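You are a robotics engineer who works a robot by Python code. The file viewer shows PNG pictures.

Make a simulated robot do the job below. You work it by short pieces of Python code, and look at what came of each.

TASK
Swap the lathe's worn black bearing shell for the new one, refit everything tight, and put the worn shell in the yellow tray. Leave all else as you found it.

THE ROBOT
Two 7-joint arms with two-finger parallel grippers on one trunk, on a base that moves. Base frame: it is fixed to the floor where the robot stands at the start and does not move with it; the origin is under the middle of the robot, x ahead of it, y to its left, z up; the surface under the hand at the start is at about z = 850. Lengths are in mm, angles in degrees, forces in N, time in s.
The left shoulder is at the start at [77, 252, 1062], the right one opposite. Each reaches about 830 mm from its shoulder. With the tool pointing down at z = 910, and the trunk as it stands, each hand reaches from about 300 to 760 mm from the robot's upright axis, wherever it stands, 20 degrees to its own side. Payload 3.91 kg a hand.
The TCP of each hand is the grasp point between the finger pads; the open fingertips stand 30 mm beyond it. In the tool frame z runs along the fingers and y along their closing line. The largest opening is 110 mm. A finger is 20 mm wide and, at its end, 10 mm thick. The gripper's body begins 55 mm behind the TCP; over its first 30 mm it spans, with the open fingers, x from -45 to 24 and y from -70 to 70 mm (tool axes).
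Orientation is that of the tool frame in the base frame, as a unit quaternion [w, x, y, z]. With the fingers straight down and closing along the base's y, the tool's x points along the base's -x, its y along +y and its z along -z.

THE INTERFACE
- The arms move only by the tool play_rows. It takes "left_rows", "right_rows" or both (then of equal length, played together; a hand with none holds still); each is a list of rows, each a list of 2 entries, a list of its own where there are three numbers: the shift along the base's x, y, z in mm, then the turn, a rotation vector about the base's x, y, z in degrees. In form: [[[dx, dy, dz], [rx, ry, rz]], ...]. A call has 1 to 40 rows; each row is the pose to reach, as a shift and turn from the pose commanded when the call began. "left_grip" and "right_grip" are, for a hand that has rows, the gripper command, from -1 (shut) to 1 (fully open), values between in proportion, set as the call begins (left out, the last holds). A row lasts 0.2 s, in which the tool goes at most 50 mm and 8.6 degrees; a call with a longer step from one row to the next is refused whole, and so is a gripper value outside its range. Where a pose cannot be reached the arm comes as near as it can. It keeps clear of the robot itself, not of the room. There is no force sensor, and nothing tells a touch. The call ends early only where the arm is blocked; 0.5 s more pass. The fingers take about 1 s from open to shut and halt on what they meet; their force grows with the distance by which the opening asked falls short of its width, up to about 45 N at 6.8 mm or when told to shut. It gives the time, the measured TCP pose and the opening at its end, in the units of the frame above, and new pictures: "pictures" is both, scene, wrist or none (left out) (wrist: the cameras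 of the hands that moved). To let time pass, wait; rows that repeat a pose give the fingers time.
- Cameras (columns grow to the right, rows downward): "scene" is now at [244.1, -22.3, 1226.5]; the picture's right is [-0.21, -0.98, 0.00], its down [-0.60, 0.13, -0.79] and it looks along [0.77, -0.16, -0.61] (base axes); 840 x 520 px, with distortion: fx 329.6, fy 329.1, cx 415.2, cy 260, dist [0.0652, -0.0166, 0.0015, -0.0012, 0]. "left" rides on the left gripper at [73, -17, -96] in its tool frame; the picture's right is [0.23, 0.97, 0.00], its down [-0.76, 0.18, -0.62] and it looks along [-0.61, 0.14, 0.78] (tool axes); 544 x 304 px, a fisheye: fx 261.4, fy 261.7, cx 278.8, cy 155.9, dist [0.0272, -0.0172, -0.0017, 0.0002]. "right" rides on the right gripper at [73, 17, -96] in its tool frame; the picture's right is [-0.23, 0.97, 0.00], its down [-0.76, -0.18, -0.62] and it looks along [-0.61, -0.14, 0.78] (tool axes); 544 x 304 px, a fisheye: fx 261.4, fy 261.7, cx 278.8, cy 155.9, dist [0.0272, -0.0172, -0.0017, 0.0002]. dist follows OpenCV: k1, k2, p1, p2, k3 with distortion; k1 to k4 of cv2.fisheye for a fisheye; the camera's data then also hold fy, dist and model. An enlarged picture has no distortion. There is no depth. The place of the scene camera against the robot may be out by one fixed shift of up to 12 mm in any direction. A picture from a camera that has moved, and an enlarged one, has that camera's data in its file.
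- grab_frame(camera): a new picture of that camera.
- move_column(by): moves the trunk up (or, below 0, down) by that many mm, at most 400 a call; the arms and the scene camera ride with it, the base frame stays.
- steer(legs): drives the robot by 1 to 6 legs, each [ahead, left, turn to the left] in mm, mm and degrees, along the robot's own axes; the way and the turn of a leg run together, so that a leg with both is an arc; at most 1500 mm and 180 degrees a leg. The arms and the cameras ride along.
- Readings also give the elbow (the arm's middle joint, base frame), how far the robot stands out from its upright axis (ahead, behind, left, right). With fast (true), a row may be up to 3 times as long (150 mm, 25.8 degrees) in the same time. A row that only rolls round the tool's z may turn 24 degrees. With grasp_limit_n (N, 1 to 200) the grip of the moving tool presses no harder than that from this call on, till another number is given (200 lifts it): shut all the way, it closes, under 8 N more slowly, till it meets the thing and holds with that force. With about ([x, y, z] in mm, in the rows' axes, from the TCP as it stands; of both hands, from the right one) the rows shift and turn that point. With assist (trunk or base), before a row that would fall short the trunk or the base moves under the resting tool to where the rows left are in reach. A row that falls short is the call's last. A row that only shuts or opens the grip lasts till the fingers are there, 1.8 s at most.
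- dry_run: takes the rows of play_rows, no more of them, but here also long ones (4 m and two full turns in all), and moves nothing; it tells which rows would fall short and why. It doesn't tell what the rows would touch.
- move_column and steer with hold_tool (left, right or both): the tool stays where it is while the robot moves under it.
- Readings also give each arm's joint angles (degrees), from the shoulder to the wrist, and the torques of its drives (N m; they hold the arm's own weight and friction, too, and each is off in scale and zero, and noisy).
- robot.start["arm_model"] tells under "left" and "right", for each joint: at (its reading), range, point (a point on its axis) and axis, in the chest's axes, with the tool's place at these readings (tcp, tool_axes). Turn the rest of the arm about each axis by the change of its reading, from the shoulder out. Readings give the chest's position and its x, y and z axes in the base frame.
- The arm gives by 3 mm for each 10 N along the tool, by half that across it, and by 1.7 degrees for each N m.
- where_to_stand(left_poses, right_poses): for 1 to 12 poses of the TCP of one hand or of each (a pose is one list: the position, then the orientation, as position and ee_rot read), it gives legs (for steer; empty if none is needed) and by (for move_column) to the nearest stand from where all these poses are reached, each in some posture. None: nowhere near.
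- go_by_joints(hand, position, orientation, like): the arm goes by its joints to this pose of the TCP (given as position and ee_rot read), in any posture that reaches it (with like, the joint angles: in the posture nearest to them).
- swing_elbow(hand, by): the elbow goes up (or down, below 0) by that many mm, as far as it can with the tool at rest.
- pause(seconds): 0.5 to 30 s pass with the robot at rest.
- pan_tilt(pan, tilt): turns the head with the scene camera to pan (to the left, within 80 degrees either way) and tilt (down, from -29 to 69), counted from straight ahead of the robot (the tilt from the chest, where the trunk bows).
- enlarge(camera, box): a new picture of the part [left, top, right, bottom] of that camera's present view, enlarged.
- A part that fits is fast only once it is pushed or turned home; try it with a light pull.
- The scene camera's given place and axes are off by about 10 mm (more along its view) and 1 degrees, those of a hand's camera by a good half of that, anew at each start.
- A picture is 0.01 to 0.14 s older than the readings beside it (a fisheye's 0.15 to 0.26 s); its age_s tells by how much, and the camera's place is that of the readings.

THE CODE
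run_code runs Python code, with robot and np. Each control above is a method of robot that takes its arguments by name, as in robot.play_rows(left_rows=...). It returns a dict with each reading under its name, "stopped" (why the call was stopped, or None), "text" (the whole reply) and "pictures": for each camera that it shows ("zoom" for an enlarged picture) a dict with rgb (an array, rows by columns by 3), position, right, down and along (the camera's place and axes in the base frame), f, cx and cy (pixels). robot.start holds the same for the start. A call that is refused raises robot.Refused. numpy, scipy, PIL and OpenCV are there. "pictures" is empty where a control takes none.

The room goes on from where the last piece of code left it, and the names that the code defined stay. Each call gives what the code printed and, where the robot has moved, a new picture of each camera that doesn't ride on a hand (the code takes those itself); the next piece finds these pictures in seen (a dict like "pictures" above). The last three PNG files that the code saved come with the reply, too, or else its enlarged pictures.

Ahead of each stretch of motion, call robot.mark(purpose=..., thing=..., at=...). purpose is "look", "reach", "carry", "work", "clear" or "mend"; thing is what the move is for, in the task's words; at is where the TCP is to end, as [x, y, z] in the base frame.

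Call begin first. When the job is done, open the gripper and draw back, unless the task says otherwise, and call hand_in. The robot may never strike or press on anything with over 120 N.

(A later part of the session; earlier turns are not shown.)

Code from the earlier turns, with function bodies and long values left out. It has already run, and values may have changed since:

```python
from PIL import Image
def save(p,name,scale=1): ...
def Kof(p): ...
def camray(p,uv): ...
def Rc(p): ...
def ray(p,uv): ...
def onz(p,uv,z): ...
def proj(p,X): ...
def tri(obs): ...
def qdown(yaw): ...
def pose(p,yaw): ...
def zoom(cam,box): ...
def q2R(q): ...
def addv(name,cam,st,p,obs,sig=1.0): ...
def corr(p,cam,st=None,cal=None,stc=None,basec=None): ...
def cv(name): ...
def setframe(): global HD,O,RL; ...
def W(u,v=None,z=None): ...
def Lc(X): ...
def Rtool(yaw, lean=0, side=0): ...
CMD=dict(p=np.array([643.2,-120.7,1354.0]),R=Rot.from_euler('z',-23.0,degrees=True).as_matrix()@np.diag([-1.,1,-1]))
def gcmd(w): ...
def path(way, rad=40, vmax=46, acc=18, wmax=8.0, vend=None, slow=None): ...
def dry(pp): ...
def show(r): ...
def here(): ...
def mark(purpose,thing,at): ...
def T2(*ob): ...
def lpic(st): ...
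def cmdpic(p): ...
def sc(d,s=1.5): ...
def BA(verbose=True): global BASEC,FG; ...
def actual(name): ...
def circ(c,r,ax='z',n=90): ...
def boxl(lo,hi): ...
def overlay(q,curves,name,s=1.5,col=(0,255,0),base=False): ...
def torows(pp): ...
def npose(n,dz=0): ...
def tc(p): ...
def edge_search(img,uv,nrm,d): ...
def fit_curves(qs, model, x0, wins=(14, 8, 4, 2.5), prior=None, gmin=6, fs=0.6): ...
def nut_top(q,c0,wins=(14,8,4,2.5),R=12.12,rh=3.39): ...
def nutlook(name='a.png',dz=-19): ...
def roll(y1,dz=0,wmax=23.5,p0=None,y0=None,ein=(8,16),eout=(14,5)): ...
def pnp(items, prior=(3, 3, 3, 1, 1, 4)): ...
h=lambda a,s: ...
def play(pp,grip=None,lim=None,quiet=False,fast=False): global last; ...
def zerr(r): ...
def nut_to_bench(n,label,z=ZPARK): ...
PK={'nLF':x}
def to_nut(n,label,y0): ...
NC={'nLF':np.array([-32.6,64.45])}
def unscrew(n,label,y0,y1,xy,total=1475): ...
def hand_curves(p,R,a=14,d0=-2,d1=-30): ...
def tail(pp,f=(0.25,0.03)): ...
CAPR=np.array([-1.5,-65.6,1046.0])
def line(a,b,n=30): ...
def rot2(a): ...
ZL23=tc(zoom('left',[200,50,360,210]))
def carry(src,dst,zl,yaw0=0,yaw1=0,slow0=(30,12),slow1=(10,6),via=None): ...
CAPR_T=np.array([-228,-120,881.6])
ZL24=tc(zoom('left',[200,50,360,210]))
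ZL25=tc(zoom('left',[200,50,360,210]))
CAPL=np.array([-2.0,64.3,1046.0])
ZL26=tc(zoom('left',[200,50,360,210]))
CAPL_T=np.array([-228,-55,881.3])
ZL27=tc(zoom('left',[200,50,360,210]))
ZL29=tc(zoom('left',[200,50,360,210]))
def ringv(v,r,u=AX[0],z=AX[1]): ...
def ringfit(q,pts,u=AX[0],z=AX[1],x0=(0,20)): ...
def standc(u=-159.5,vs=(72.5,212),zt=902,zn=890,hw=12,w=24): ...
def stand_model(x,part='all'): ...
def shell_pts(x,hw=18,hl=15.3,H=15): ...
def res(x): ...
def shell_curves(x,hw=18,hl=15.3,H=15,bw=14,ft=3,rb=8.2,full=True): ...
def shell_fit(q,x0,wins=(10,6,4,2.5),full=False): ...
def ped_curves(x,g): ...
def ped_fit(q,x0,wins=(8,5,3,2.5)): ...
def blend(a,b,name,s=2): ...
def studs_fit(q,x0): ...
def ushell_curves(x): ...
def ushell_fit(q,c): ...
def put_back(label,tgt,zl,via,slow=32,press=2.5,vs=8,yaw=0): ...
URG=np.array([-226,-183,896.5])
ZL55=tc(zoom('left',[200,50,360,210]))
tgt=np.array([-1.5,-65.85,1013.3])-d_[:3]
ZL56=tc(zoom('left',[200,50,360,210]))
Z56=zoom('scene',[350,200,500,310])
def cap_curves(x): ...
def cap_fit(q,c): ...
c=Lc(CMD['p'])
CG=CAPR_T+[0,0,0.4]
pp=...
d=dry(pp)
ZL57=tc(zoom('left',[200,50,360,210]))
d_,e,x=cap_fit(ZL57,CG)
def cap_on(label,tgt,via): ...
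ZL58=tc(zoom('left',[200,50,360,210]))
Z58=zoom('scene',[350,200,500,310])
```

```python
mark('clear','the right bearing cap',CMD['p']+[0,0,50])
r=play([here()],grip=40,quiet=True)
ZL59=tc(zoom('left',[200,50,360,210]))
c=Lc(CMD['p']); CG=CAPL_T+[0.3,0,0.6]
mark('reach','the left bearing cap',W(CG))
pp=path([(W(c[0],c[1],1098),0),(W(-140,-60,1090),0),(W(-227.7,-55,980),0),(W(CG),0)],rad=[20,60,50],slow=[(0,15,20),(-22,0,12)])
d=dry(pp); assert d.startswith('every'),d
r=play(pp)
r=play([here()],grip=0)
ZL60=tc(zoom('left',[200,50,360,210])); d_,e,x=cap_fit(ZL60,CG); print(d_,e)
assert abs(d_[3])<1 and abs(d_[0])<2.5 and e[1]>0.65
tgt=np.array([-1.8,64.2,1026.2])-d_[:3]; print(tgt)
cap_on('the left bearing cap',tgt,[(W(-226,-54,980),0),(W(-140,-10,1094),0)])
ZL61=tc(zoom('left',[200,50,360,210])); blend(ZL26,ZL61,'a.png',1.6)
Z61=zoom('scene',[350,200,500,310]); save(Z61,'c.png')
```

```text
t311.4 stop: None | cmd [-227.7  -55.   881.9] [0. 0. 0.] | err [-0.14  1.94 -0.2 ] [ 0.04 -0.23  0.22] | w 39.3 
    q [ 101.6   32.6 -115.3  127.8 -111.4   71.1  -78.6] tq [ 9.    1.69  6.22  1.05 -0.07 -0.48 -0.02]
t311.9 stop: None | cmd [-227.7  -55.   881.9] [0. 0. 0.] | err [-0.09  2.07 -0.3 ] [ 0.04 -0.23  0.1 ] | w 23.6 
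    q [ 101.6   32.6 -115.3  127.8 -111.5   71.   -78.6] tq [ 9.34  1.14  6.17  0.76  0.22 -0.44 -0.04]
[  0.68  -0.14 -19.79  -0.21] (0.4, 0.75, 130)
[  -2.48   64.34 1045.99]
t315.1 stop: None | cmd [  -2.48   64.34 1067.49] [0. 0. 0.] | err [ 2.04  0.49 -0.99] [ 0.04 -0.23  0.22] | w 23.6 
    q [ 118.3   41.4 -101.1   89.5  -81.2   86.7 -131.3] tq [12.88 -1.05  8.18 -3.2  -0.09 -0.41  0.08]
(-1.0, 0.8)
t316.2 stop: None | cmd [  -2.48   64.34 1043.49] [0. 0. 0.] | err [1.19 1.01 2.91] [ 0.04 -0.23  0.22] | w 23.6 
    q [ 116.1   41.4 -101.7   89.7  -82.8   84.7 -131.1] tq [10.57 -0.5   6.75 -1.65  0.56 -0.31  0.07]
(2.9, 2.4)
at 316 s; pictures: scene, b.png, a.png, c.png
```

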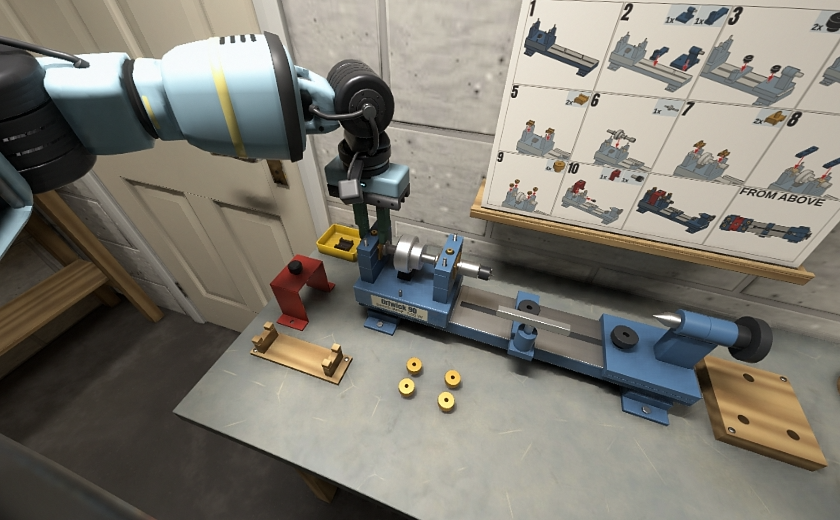

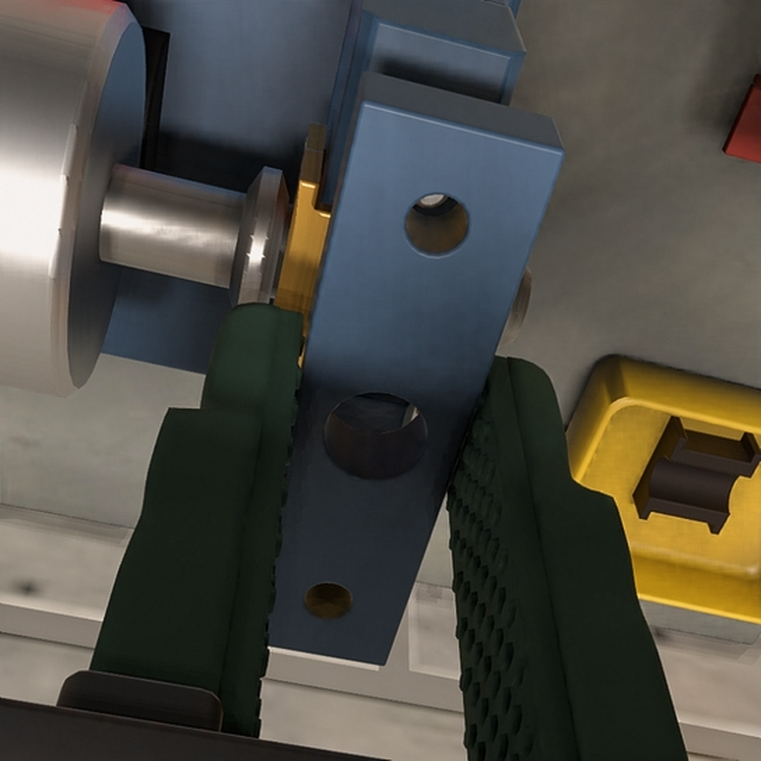

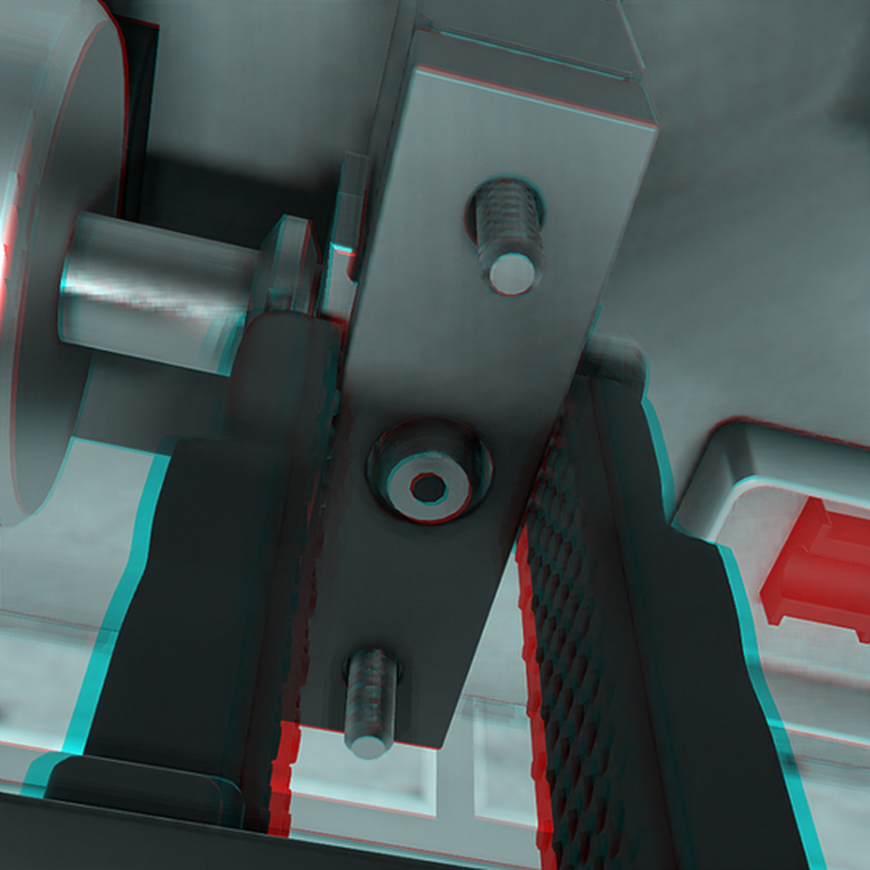

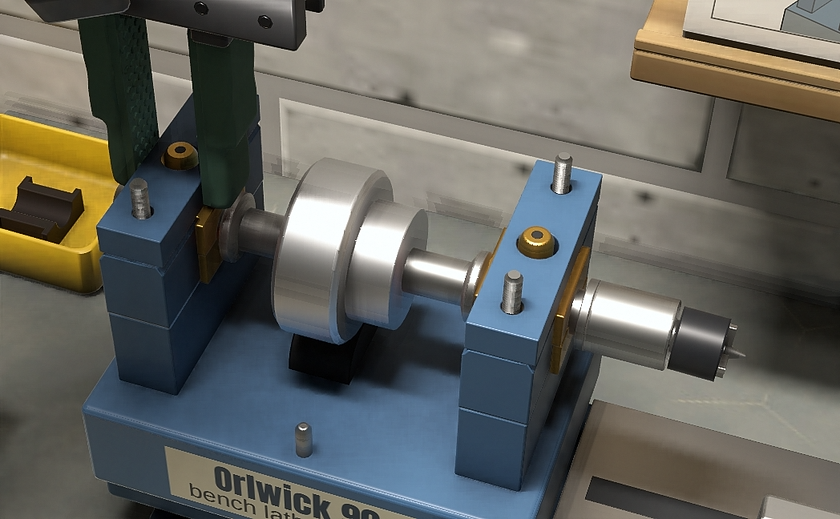

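```python
print(PK,NC)
def fetch_nut(n,label):
    c=Lc(CMD['p']); g=np.array([PK[n][0],PK[n][1]+0.17,889.3]); y=CMD['a'][0]
    mark('reach',label,W(g))
    pp=path([(W(c[0],c[1],1102),y),(W(g[0]+4,g[1],1092),min(max(y,-20),30)),(W(g[0],g[1],935),0),(W(g),0)],rad=[18,55,20],wmax=20,slow=[(0,12,18),(-18,0,12)])
    d=dry(pp); assert d.startswith('every'),d
    play(pp,fast=True,quiet=True)
    r=play([here()],grip=0)
    x,z=nutlook(None); assert 21<r['left_grip_width']<26
    return CMD['R'].T@RL@(x-Lc(CMD['p']))+[0,0.17,0]
def nut_over(n,label,inh,y1):
    c=Lc(CMD['p']); o=RL.T@Rtool(y1)@inh
    t=np.array([NC[n][0],NC[n][1],1050.4])-o
    mark('carry',label,W(t))
    pp=path([(W(c[0],c[1],935),0),(W(c[0]+4,c[1]+2,1098),min(y1,50)),(W(t[0],t[1],1106),y1),(W(t+[0,0,5]),y1)],rad=[20,50,10],wmax=20,slow=[(0,8,12),(-16,0,6)])
    d=dry(pp); assert d.startswith('every'),d
    r=play(pp,fast=True); ze=zerr(r); print(ze); return t,ze
mark('clear','the left bearing cap',CMD['p']+[0,0,50])
r=play([here()],grip=42,quiet=True)
inh=fetch_nut('nLF','the left front nut'); print(inh)
t,ze=nut_over('nLF','the left front nut',inh,288)
x,zz=nutlook('a.png')
Z62=zoom('scene',[335,190,435,290]); save(Z62,'b.png')
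```

```text
{'nLF': array([-158.02,  -50.33,  870.84]), 'nLB': array([-119.99,  -50.04,  869.73]), 'nRF': array([-158.15, -115.38,  871.17]), 'nRB': array([-120.38, -115.91,  871.14])} {'nLF': array([-32.6 ,  64.45]), 'nLB': array([28.7, 64. ]), 'nRF': array([-32.9, -65.4]), 'nRB': array([ 30.1, -65.6])}
t320.8 stop: None | cmd [-158.02  -50.16  889.3 ] [0. 0. 0.] | err [0.78 2.05 0.2 ] [ 0.04 -0.23  0.1 ] | w 22.4 
    q [ 103.7   33.  -112.9  116.1 -103.6   69.3  -92.3] tq [10.62  1.35  6.85 -0.14  0.05 -0.33  0.05]
nut at [-158.19  -50.33  870.45] rel [ -0.17  -0.17 -18.85] tool [ 0.17 -0.17 18.85] (0.21, 0.78, 119)
[ 0.17 -0.   18.85]
t325.6 stop: None | cmd [ -32.55   64.29 1074.25] [288.   0.   0.] | err [1.1  1.2  1.85] [-0.05 -0.1   0.13] | w 22.4 
    q [ 135.    40.6 -122.3   97.5  -70.    75.2  157.7] tq [11.54 -2.26  7.23 -5.17 -0.04 -0.56  0.01]
(1.9, 1.3)
nut at [ -32.81   64.43 1052.66] rel [ -0.26   0.14 -21.59] tool [ 0.21 -0.2  21.59] (0.24, 0.84, 119)
at 326 s; pictures: scene, a.png, b.png
```

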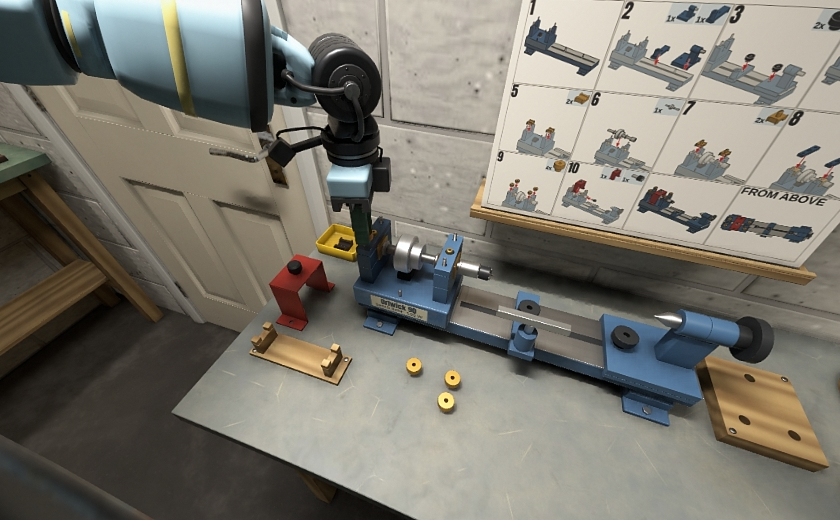

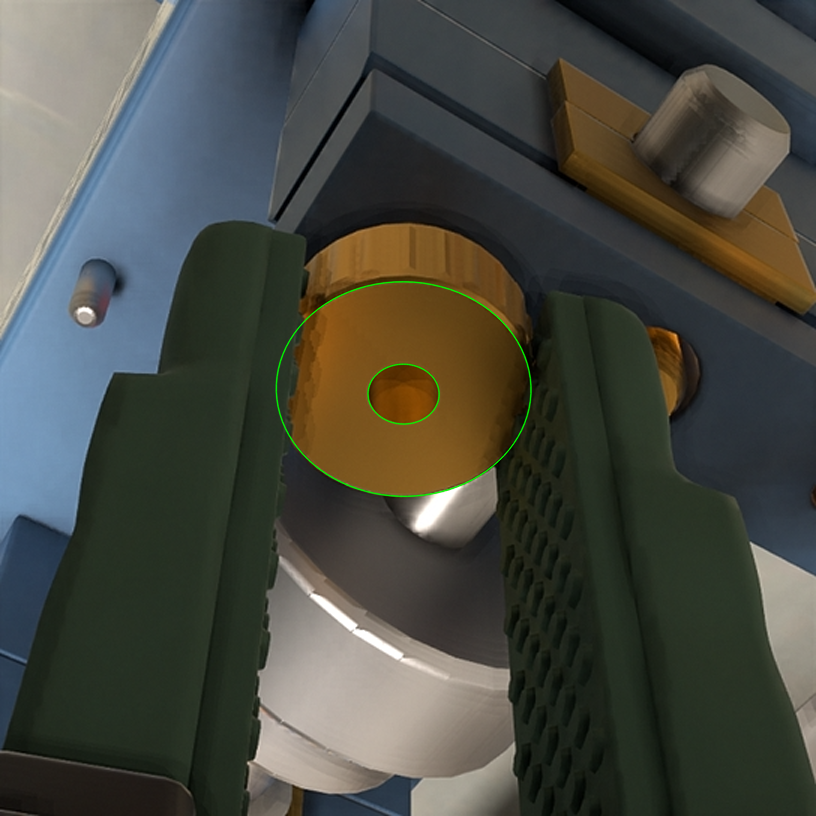

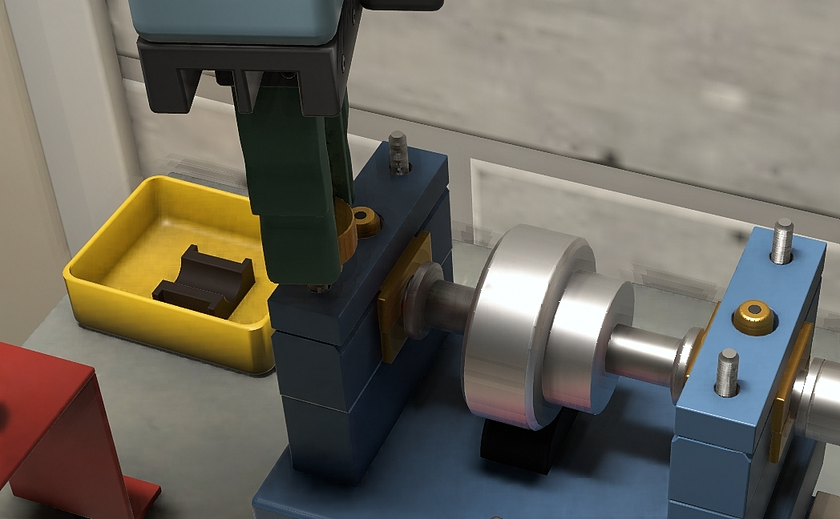

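```python
mark('work','the left front nut',W(NC['nLF'][0],NC['nLF'][1],1065))
p=W(NC['nLF'][0],NC['nLF'][1],1070.0)
r=play([np.r_[p,288,0,0]]+roll(-34,-0.9,p0=p,eout=(14,4,0.5))); print(zerr(r))
x,zz=nutlook('a.png',-21)
r=play([here()],grip=36)
x,zz=nutlook('b.png',-20)
```

```text
t329.5 stop: None | cmd [ -32.6    64.45 1069.1 ] [-34.   0.   0.] | err [1.15 0.5  3.3 ] [ 0.    0.   -0.16] | w 22.4 
    q [ 120.8   45.  -101.8   97.7  -80.5   86.8 -161.2] tq [ 9.68 -0.07  6.68 -3.09 -0.03 -0.38 -0.07]
(3.3, 3.2)
nut at [ -32.92   64.44 1047.41] rel [ -0.32  -0.01 -21.69] tool [ 0.26 -0.19 21.69] (0.25, 0.83, 119)
t330.3 stop: None | cmd [ -32.6    64.45 1069.1 ] [-34.   0.   0.] | err [0.67 0.64 1.  ] [-0.11  0.01 -0.26] | w 36.3 
    q [ 120.6   45.1 -101.8   97.8  -80.7   86.7 -161.2] tq [11.77 -0.47  7.86 -3.31  0.05 -0.38  0.1 ]
nut at [ -33.06   64.12 1050.13] rel [ -0.46  -0.33 -18.97] tool [ 0.19 -0.53 18.97] (0.18, 0.93, 130)
at 330 s; pictures: scene, a.png, b.png
```

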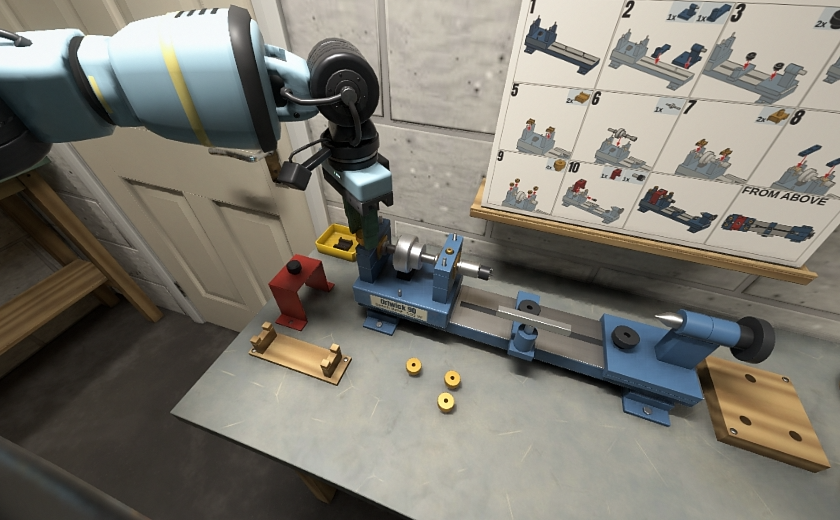

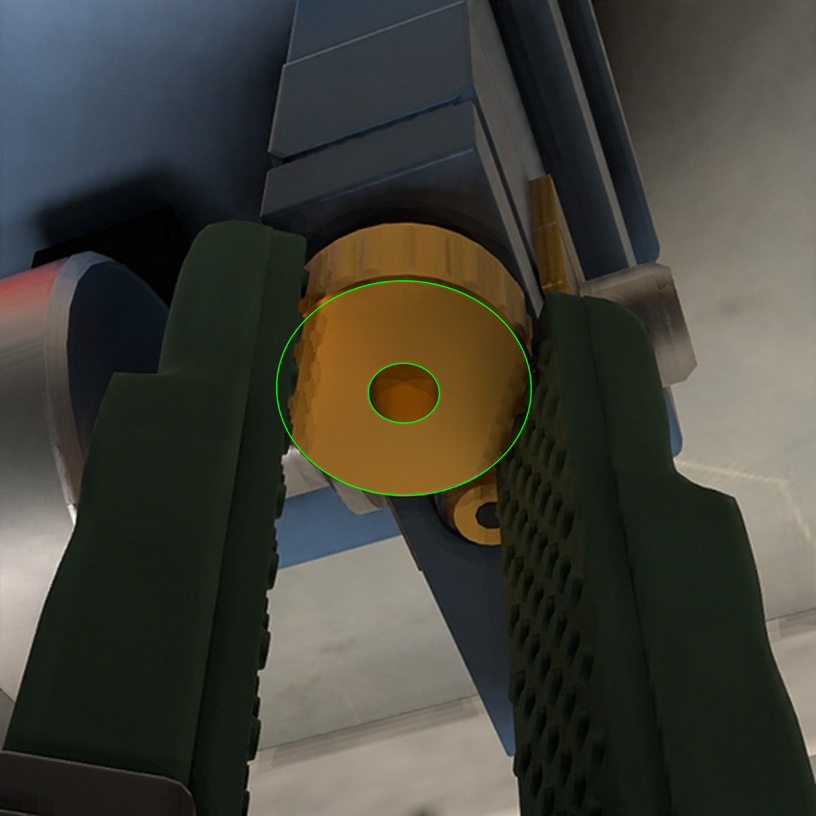

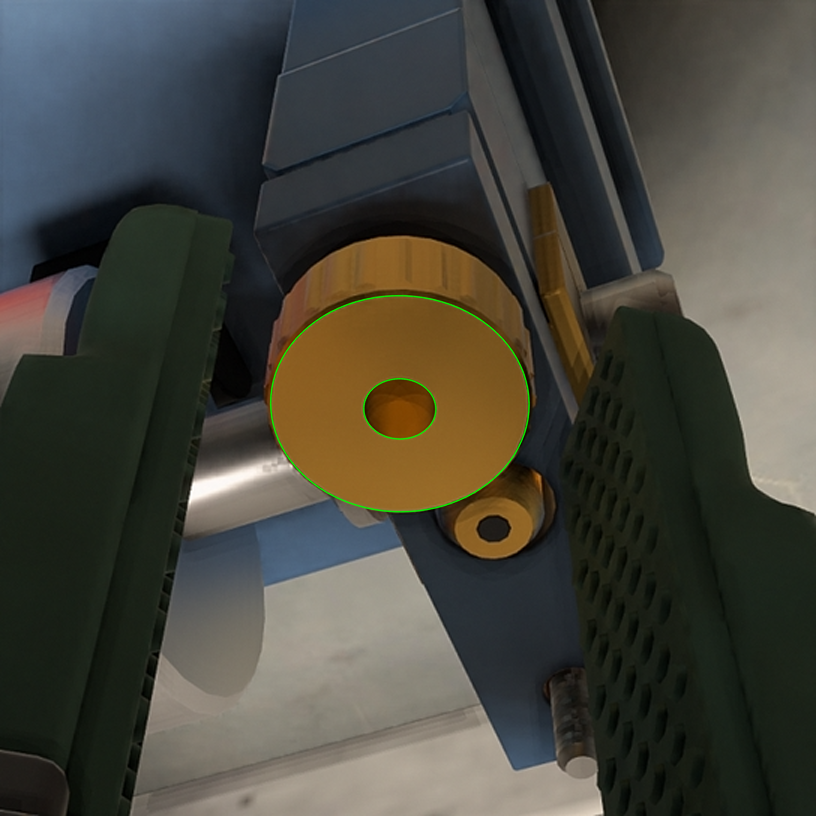

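```python
def stroke(n,y1,y0,zg,dz,look=None,first_open=True):
    # roll back open to y1, grip at height zg, turn clockwise to y0
    p=W(NC[n][0],NC[n][1],zg)
    pp=roll(y1,zg-CMD['p'][2],p0=np.r_[p[:2],CMD['p'][2]])
    play(([here()] if first_open else [])+pp,grip=36,quiet=True)
    r=play([here()]+roll(y0,dz,eout=(14,4,0.5)),grip=0)
    print('zerr',zerr(r)); x,z=nutlook(look); return r,x,z
r,x,zz=stroke('nLF',288,-34,1067.9,-1.6,'a.png',False)
r,x,zz=stroke('nLF',288,-34,1067.0,-1.2,'b.png')
```

```text
t338.1 stop: None | cmd [ -32.6    64.45 1066.3 ] [-34.   0.   0.] | err [1.15 0.5  1.9 ] [-0.11  0.01 -0.16] | w 22.2 
    q [ 119.1   44.9 -101.7   97.4  -81.2   86.3 -161.3] tq [10.82  0.05  7.12 -2.77 -0.17 -0.27 -0.02]
zerr (1.9, 1.1)
nut at [ -32.95   64.47 1047.98] rel [ -0.35   0.02 -18.32] tool [ 0.3  -0.18 18.32] (0.22, 0.81, 119)
t346.3 stop: None | cmd [ -32.6    64.45 1065.8 ] [-34.   0.   0.] | err [-0.11  0.97  0.5 ] [0.01 0.11 0.25] | w 22.2 
    q [ 118.6   45.  -101.1   97.5  -81.6   86.7 -160.9] tq [11.76 -0.41  7.88 -3.84 -0.17 -0.31 -0.06]
zerr (0.5, 1.9)
nut at [ -32.55   64.19 1047.9 ] rel [  0.05  -0.26 -17.9 ] tool [-0.19 -0.19 17.9 ] (0.23, 0.84, 118)
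at 346 s; pictures: scene, a.png, b.png
```

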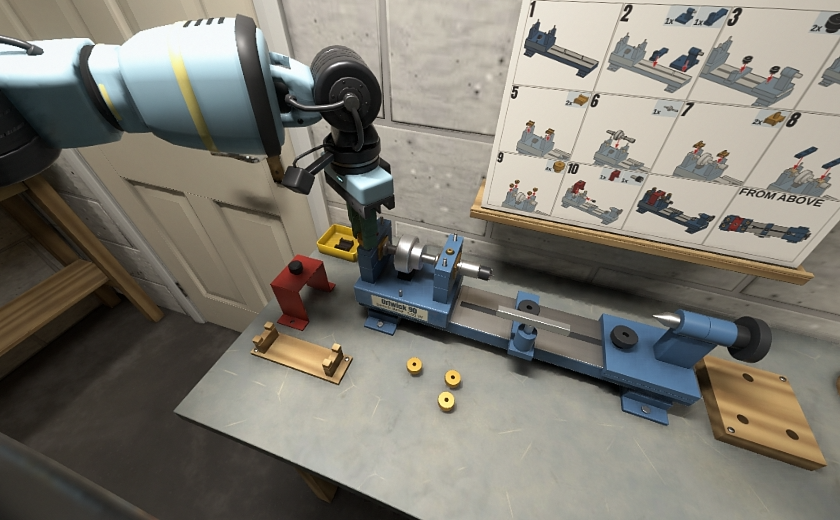

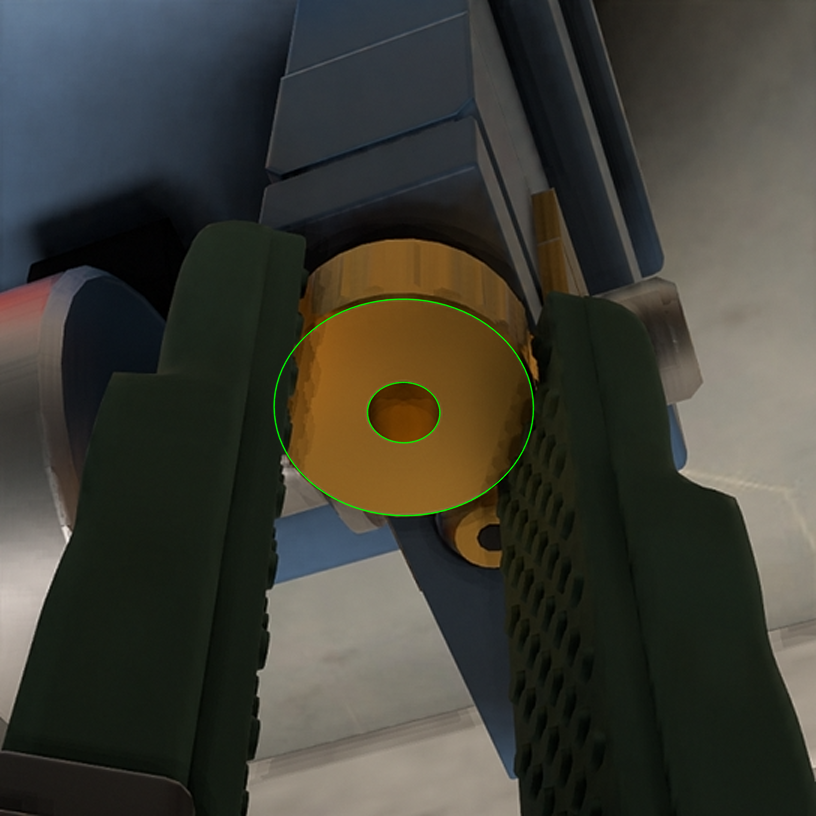

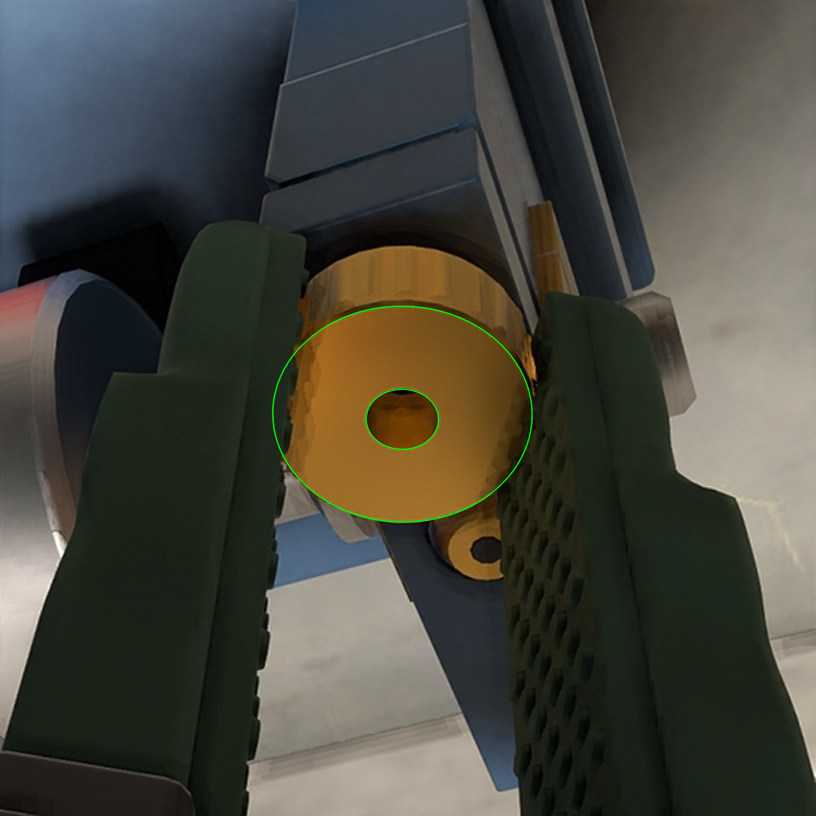

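```python
r,x,zz=stroke('nLF',288,-34,1066.2,-0.9,'a.png')
r,x,zz=stroke('nLF',200,70,1065.3,-0.4,'b.png')
def turn(d,w=8):
    n=int(np.ceil(abs(d)/w)); y=CMD['a'][0]
    return [np.r_[CMD['p'],y+d*(i+1)/n,0,0] for i in range(n)]
r=play(turn(-32)); x,zz=nutlook('c.png')
```

```text
t354.4 stop: None | cmd [ -32.6    64.45 1065.3 ] [-34.   0.   0.] | err [1.09 0.91 1.1 ] [-0.15 -0.33 -0.01] | w 22.4 
    q [ 118.5   45.1 -100.9   97.6  -81.8   86.4 -161. ] tq [11.44 -0.22  8.08 -3.83 -0.04 -0.24 -0.04]
zerr (1.1, 1.8)
nut at [ -33.01   64.59 1046.28] rel [ -0.41   0.14 -19.02] tool [ 0.42 -0.11 19.02] (0.14, 0.87, 120)
t360.4 stop: None | cmd [ -32.6    64.45 1064.9 ] [70.  0.  0.] | err [0.68 0.32 0.1 ] [ 0.24 -0.08  0.2 ] | w 22.9 
    q [ 122.    44.2 -106.    97.3  -79.6   84.   -57.3] tq [11.37 -0.46  8.15 -3.83  0.06 -0.42 -0.1 ]
zerr (0.1, 0.2)
nut at [ -32.71   63.74 1046.41] rel [ -0.11  -0.71 -18.49] tool [ 0.7  -0.14 18.49] (0.27, 0.84, 129)
t361.5 stop: None | cmd [ -32.6    64.45 1064.9 ] [38.  0.  0.] | err [0.68 0.32 0.  ] [ 0.21 -0.14  0.21] | w 22.9 
    q [ 121.7   44.5 -104.9   97.6  -80.    84.6  -89. ] tq [11.63 -1.29  7.72 -3.73 -0.06 -0.25 -0.09]
nut at [ -33.09   63.89 1046.45] rel [ -0.49  -0.56 -18.45] tool [ 0.73 -0.14 18.45] (0.2, 0.81, 128)
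at 362 s; pictures: scene, a.png, b.png, c.png
```

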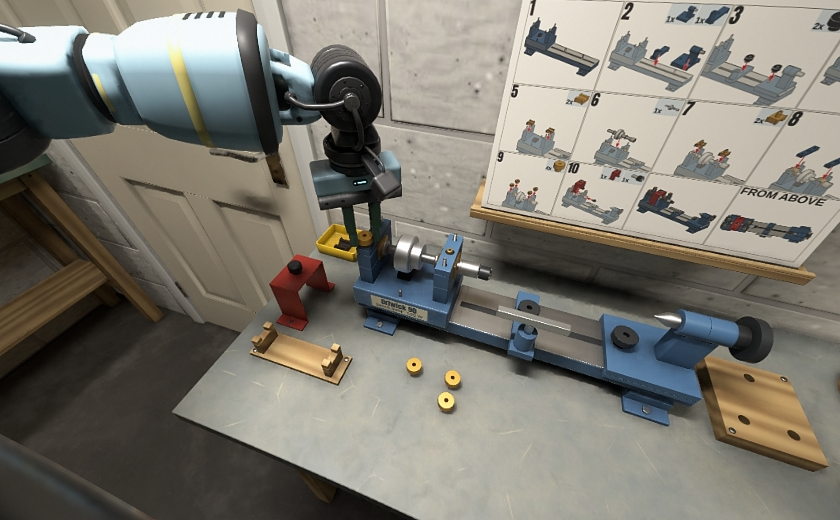

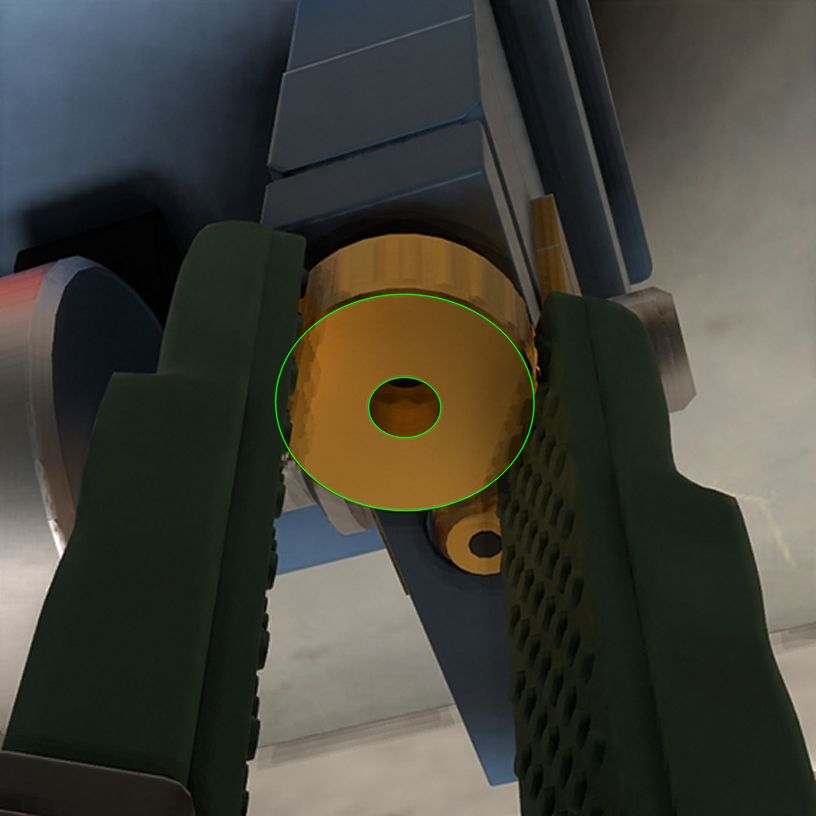

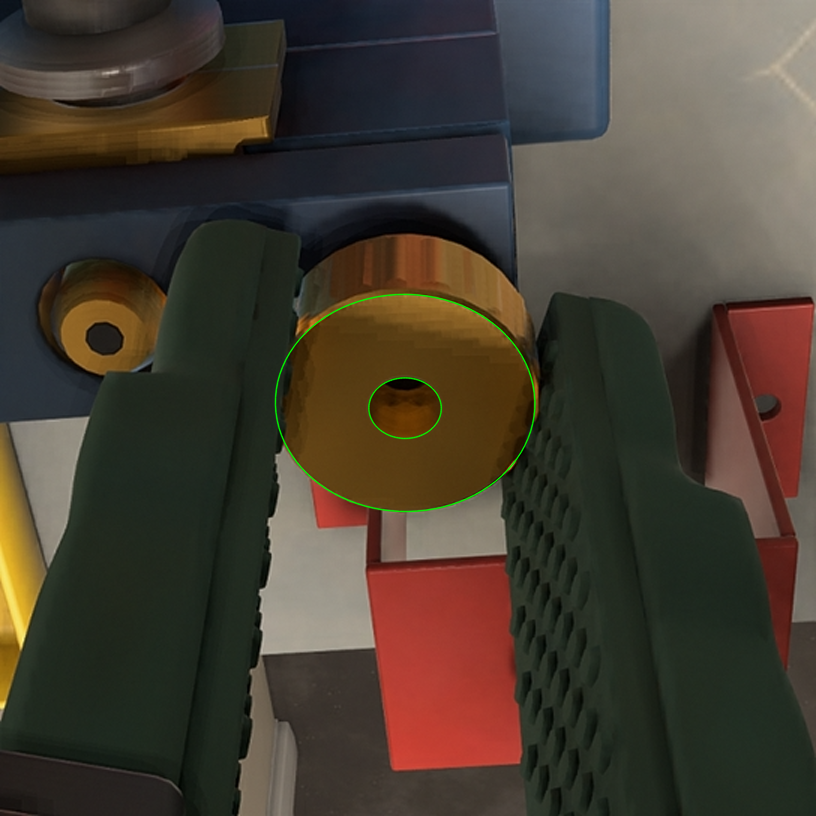

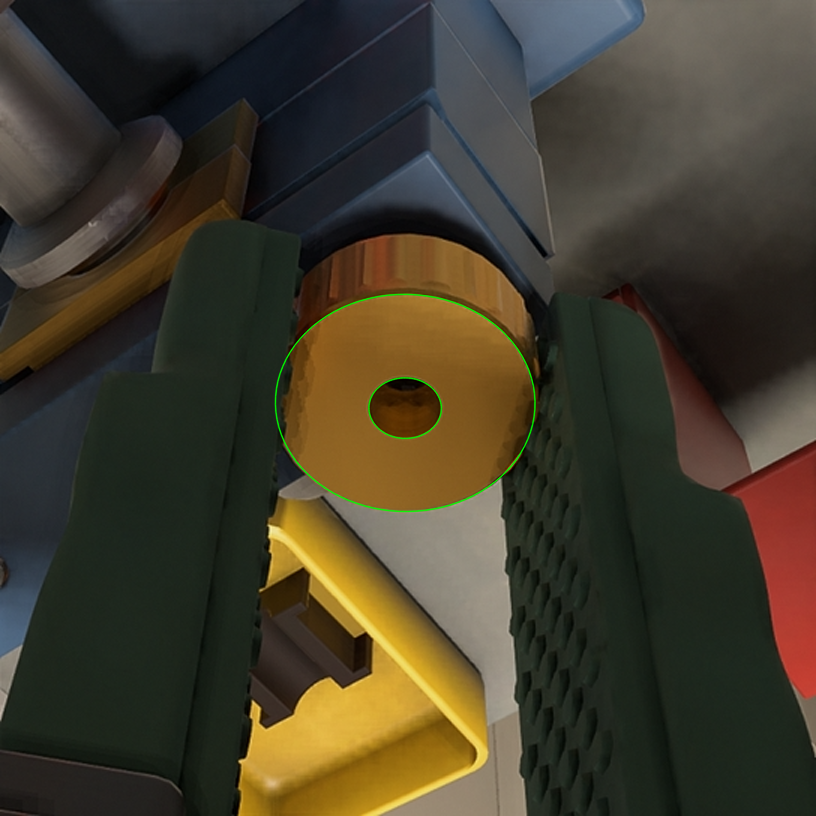

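```python
for i in range(2):
    r=play(turn(-24)); x,zz=nutlook('s%d.png'%i)
    if r['left_joint torques'][6]<-0.4: break
```

```text
t362.5 stop: None | cmd [ -32.6    64.45 1064.9 ] [14.  0.  0.] | err [0.91 0.3  0.  ] [ 0.21 -0.29  0.19] | w 22.2 
    q [ 120.2   44.8 -102.8   97.7  -81.1   85.6 -113. ] tq [11.36 -0.28  8.01 -3.62 -0.07 -0.19 -0.16]
nut at [ -33.45   64.1  1046.37] rel [ -0.85  -0.35 -18.53] tool [ 0.91 -0.14 18.53] (0.18, 0.89, 119)
t363.4 stop: None | cmd [ -32.6    64.45 1064.9 ] [-10.   0.   0.] | err [0.59 0.28 0.  ] [-0.09 -0.24  0.68] | w 22.2 
    q [ 118.8   44.9 -102.    97.5  -81.7   85.7 -136.4] tq [11.32 -0.5   7.92 -2.6  -0.17 -0.26 -0.66]
nut at [ -33.15   64.44 1046.14] rel [ -0.55  -0.01 -18.76] tool [ 0.54 -0.11 18.76] (0.15, 0.79, 119)
at 363 s; pictures: scene, s0.png, s1.png
```

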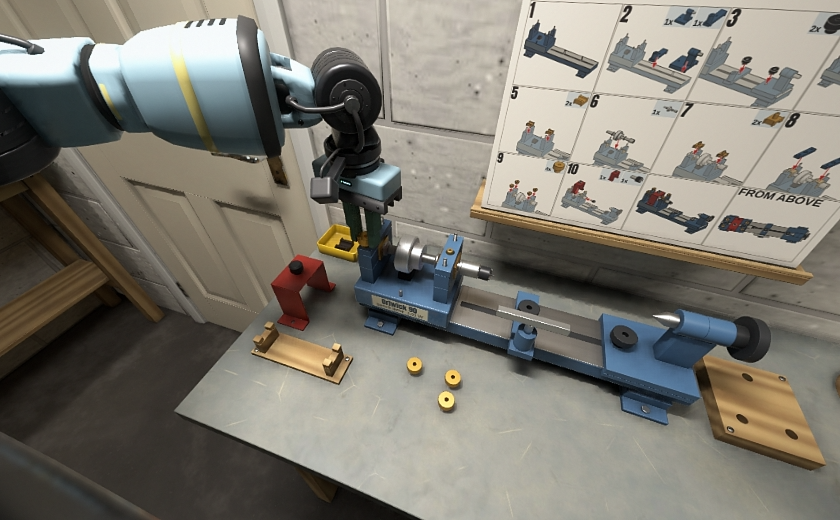

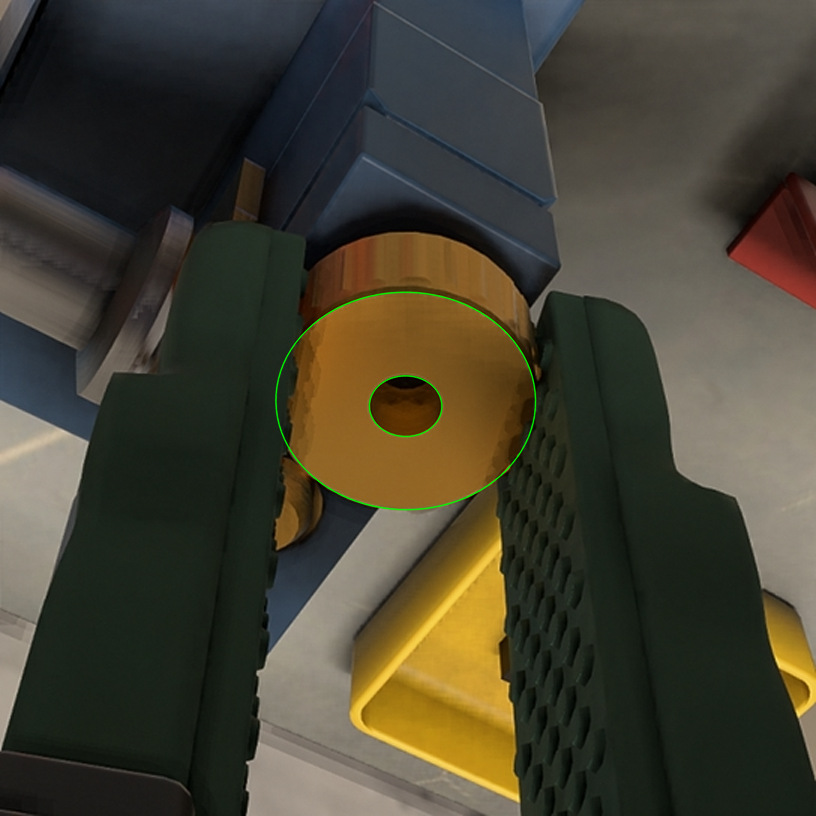

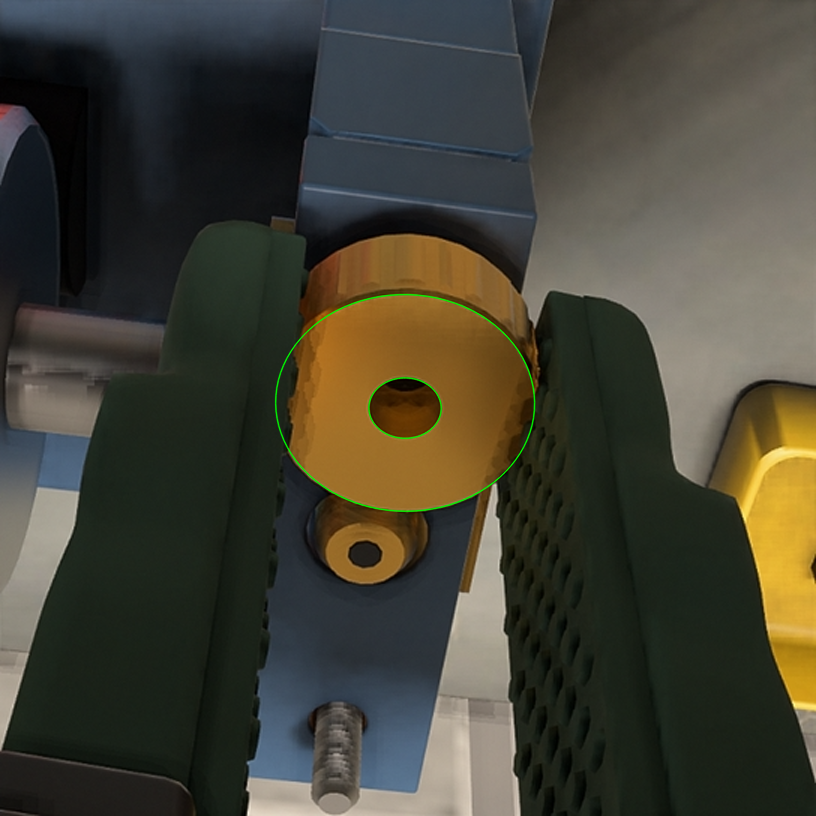

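```python
za=zoom('left',[255,100,305,150])
r=play(turn(-20,5))
zb=zoom('left',[255,100,305,150]); x,zz=nutlook(None)
Image.fromarray(np.hstack([za['rgb'],zb['rgb']])).save('a.png')
```

```text
t364.5 stop: None | cmd [ -32.6    64.45 1064.9 ] [-30.   0.   0.] | err [0.46 0.34 0.  ] [-0.25 -0.33  1.12] | w 23.3 
    q [ 117.7   45.1 -100.4   97.6  -82.3   86.5 -156. ] tq [11.69 -0.57  8.36 -2.25 -0.04 -0.28 -0.85]
nut at [ -32.71   64.44 1046.  ] rel [ -0.11  -0.01 -18.9 ] tool [ 0.09 -0.06 18.9 ] (0.16, 0.87, 128)
at 364 s; pictures: scene, a.png
```

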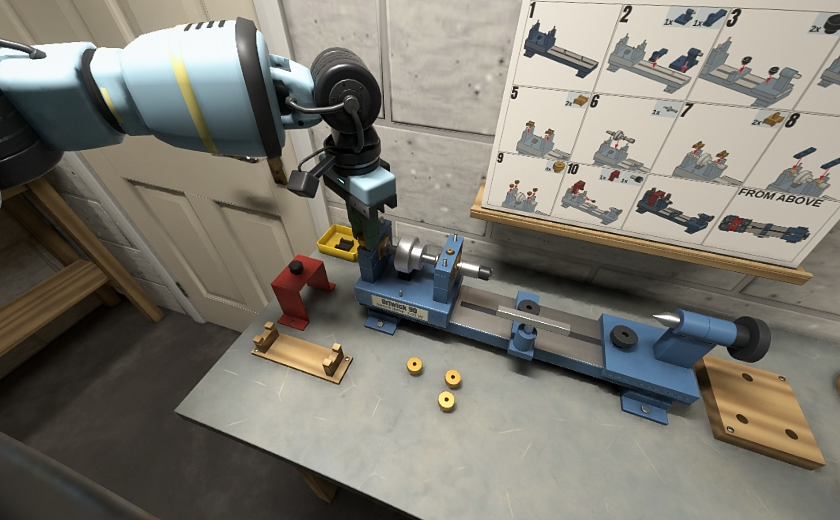

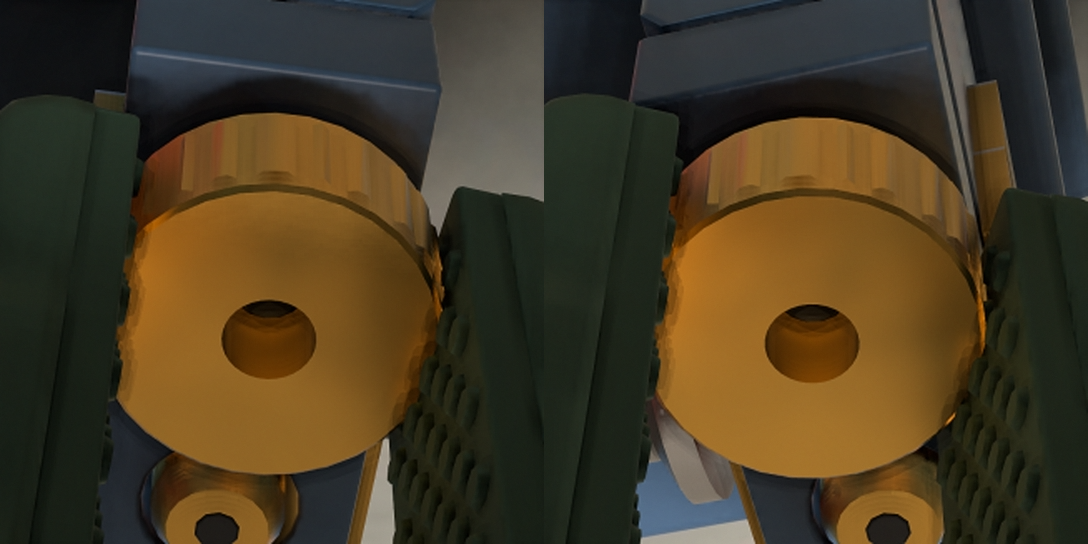

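```python
def fetch_nut(n,label):
    c=Lc(CMD['p']); g=np.array([PK[n][0],PK[n][1]+0.17,888.2]); y=CMD['a'][0]
    mark('reach',label,W(g))
    pp=path([(W(c[0],c[1],1102),y),(W(g[0]+4,g[1],1092),min(max(y,-20),30)),(W(g[0],g[1],935),0),(W(g),0)],rad=[18,55,20],slow=[(0,12,18),(-18,0,12)])
    d=dry(pp); assert d.startswith('every'),d
    play(pp,quiet=True)
    r=play([here()],grip=0)
    x,z=nutlook(None,-18); assert 21<r['left_grip_width']<26
    return CMD['R'].T@RL@(x-Lc(CMD['p']))+[0,0.17,0]
mark('clear','the left front nut',CMD['p']+[0,0,40])
r=play([here()],grip=42); x,zz=nutlook(None)
inh=fetch_nut('nLB','the left back nut'); print(inh)
t,ze=nut_over('nLB','the left back nut',inh,290)
x,zz=nutlook('a.png')
Z63=zoom('scene',[335,170,435,270]); save(Z63,'b.png')
```

```text
t365.0 stop: None | cmd [ -32.6    64.45 1064.9 ] [-30.   0.   0.] | err [0.46 0.34 0.  ] [-0.14 -0.33  0.09] | w 42.0 
    q [ 117.7   45.1 -100.4   97.6  -82.3   86.5 -157. ] tq [11.62 -0.62  7.84 -3.14  0.02 -0.36 -0.03]
nut at [ -33.     64.56 1046.06] rel [ -0.4    0.11 -18.84] tool [ 0.4  -0.1  18.84] (0.12, 0.98, 130)
t368.6 stop: None | cmd [-119.99  -49.87  888.2 ] [0. 0. 0.] | err [ 1.58  1.71 -0.4 ] [ 0.13 -0.09  0.08] | w 22.3 
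    q [ 104.5   31.1 -112.7  108.1  -99.7   68.2  -99.3] tq [11.54  0.92  7.22 -0.82  0.03 -0.39 -0.01]
nut at [-120.67  -50.    870.79] rel [ -0.68  -0.14 -17.41] tool [ 0.68 -0.14 17.41] (0.25, 0.81, 119)
[ 0.68  0.03 17.41]
t373.3 stop: None | cmd [  28.9    63.35 1072.81] [290.   0.   0.] | err [1.46 1.05 0.69] [-0.21  0.09 -0.09] | w 22.3 
    q [ 131.4   32.1 -124.9   79.7  -64.4   74.7  149. ] tq [13.87 -0.99  6.83 -5.63 -0.05 -0.45  0.08]
(0.7, 0.6)
nut at [  28.46   64.02 1055.55] rel [ -0.45   0.67 -17.25] tool [ 0.78 -0.19 17.25] (0.26, 0.87, 120)
at 373 s; pictures: scene, a.png, b.png
```

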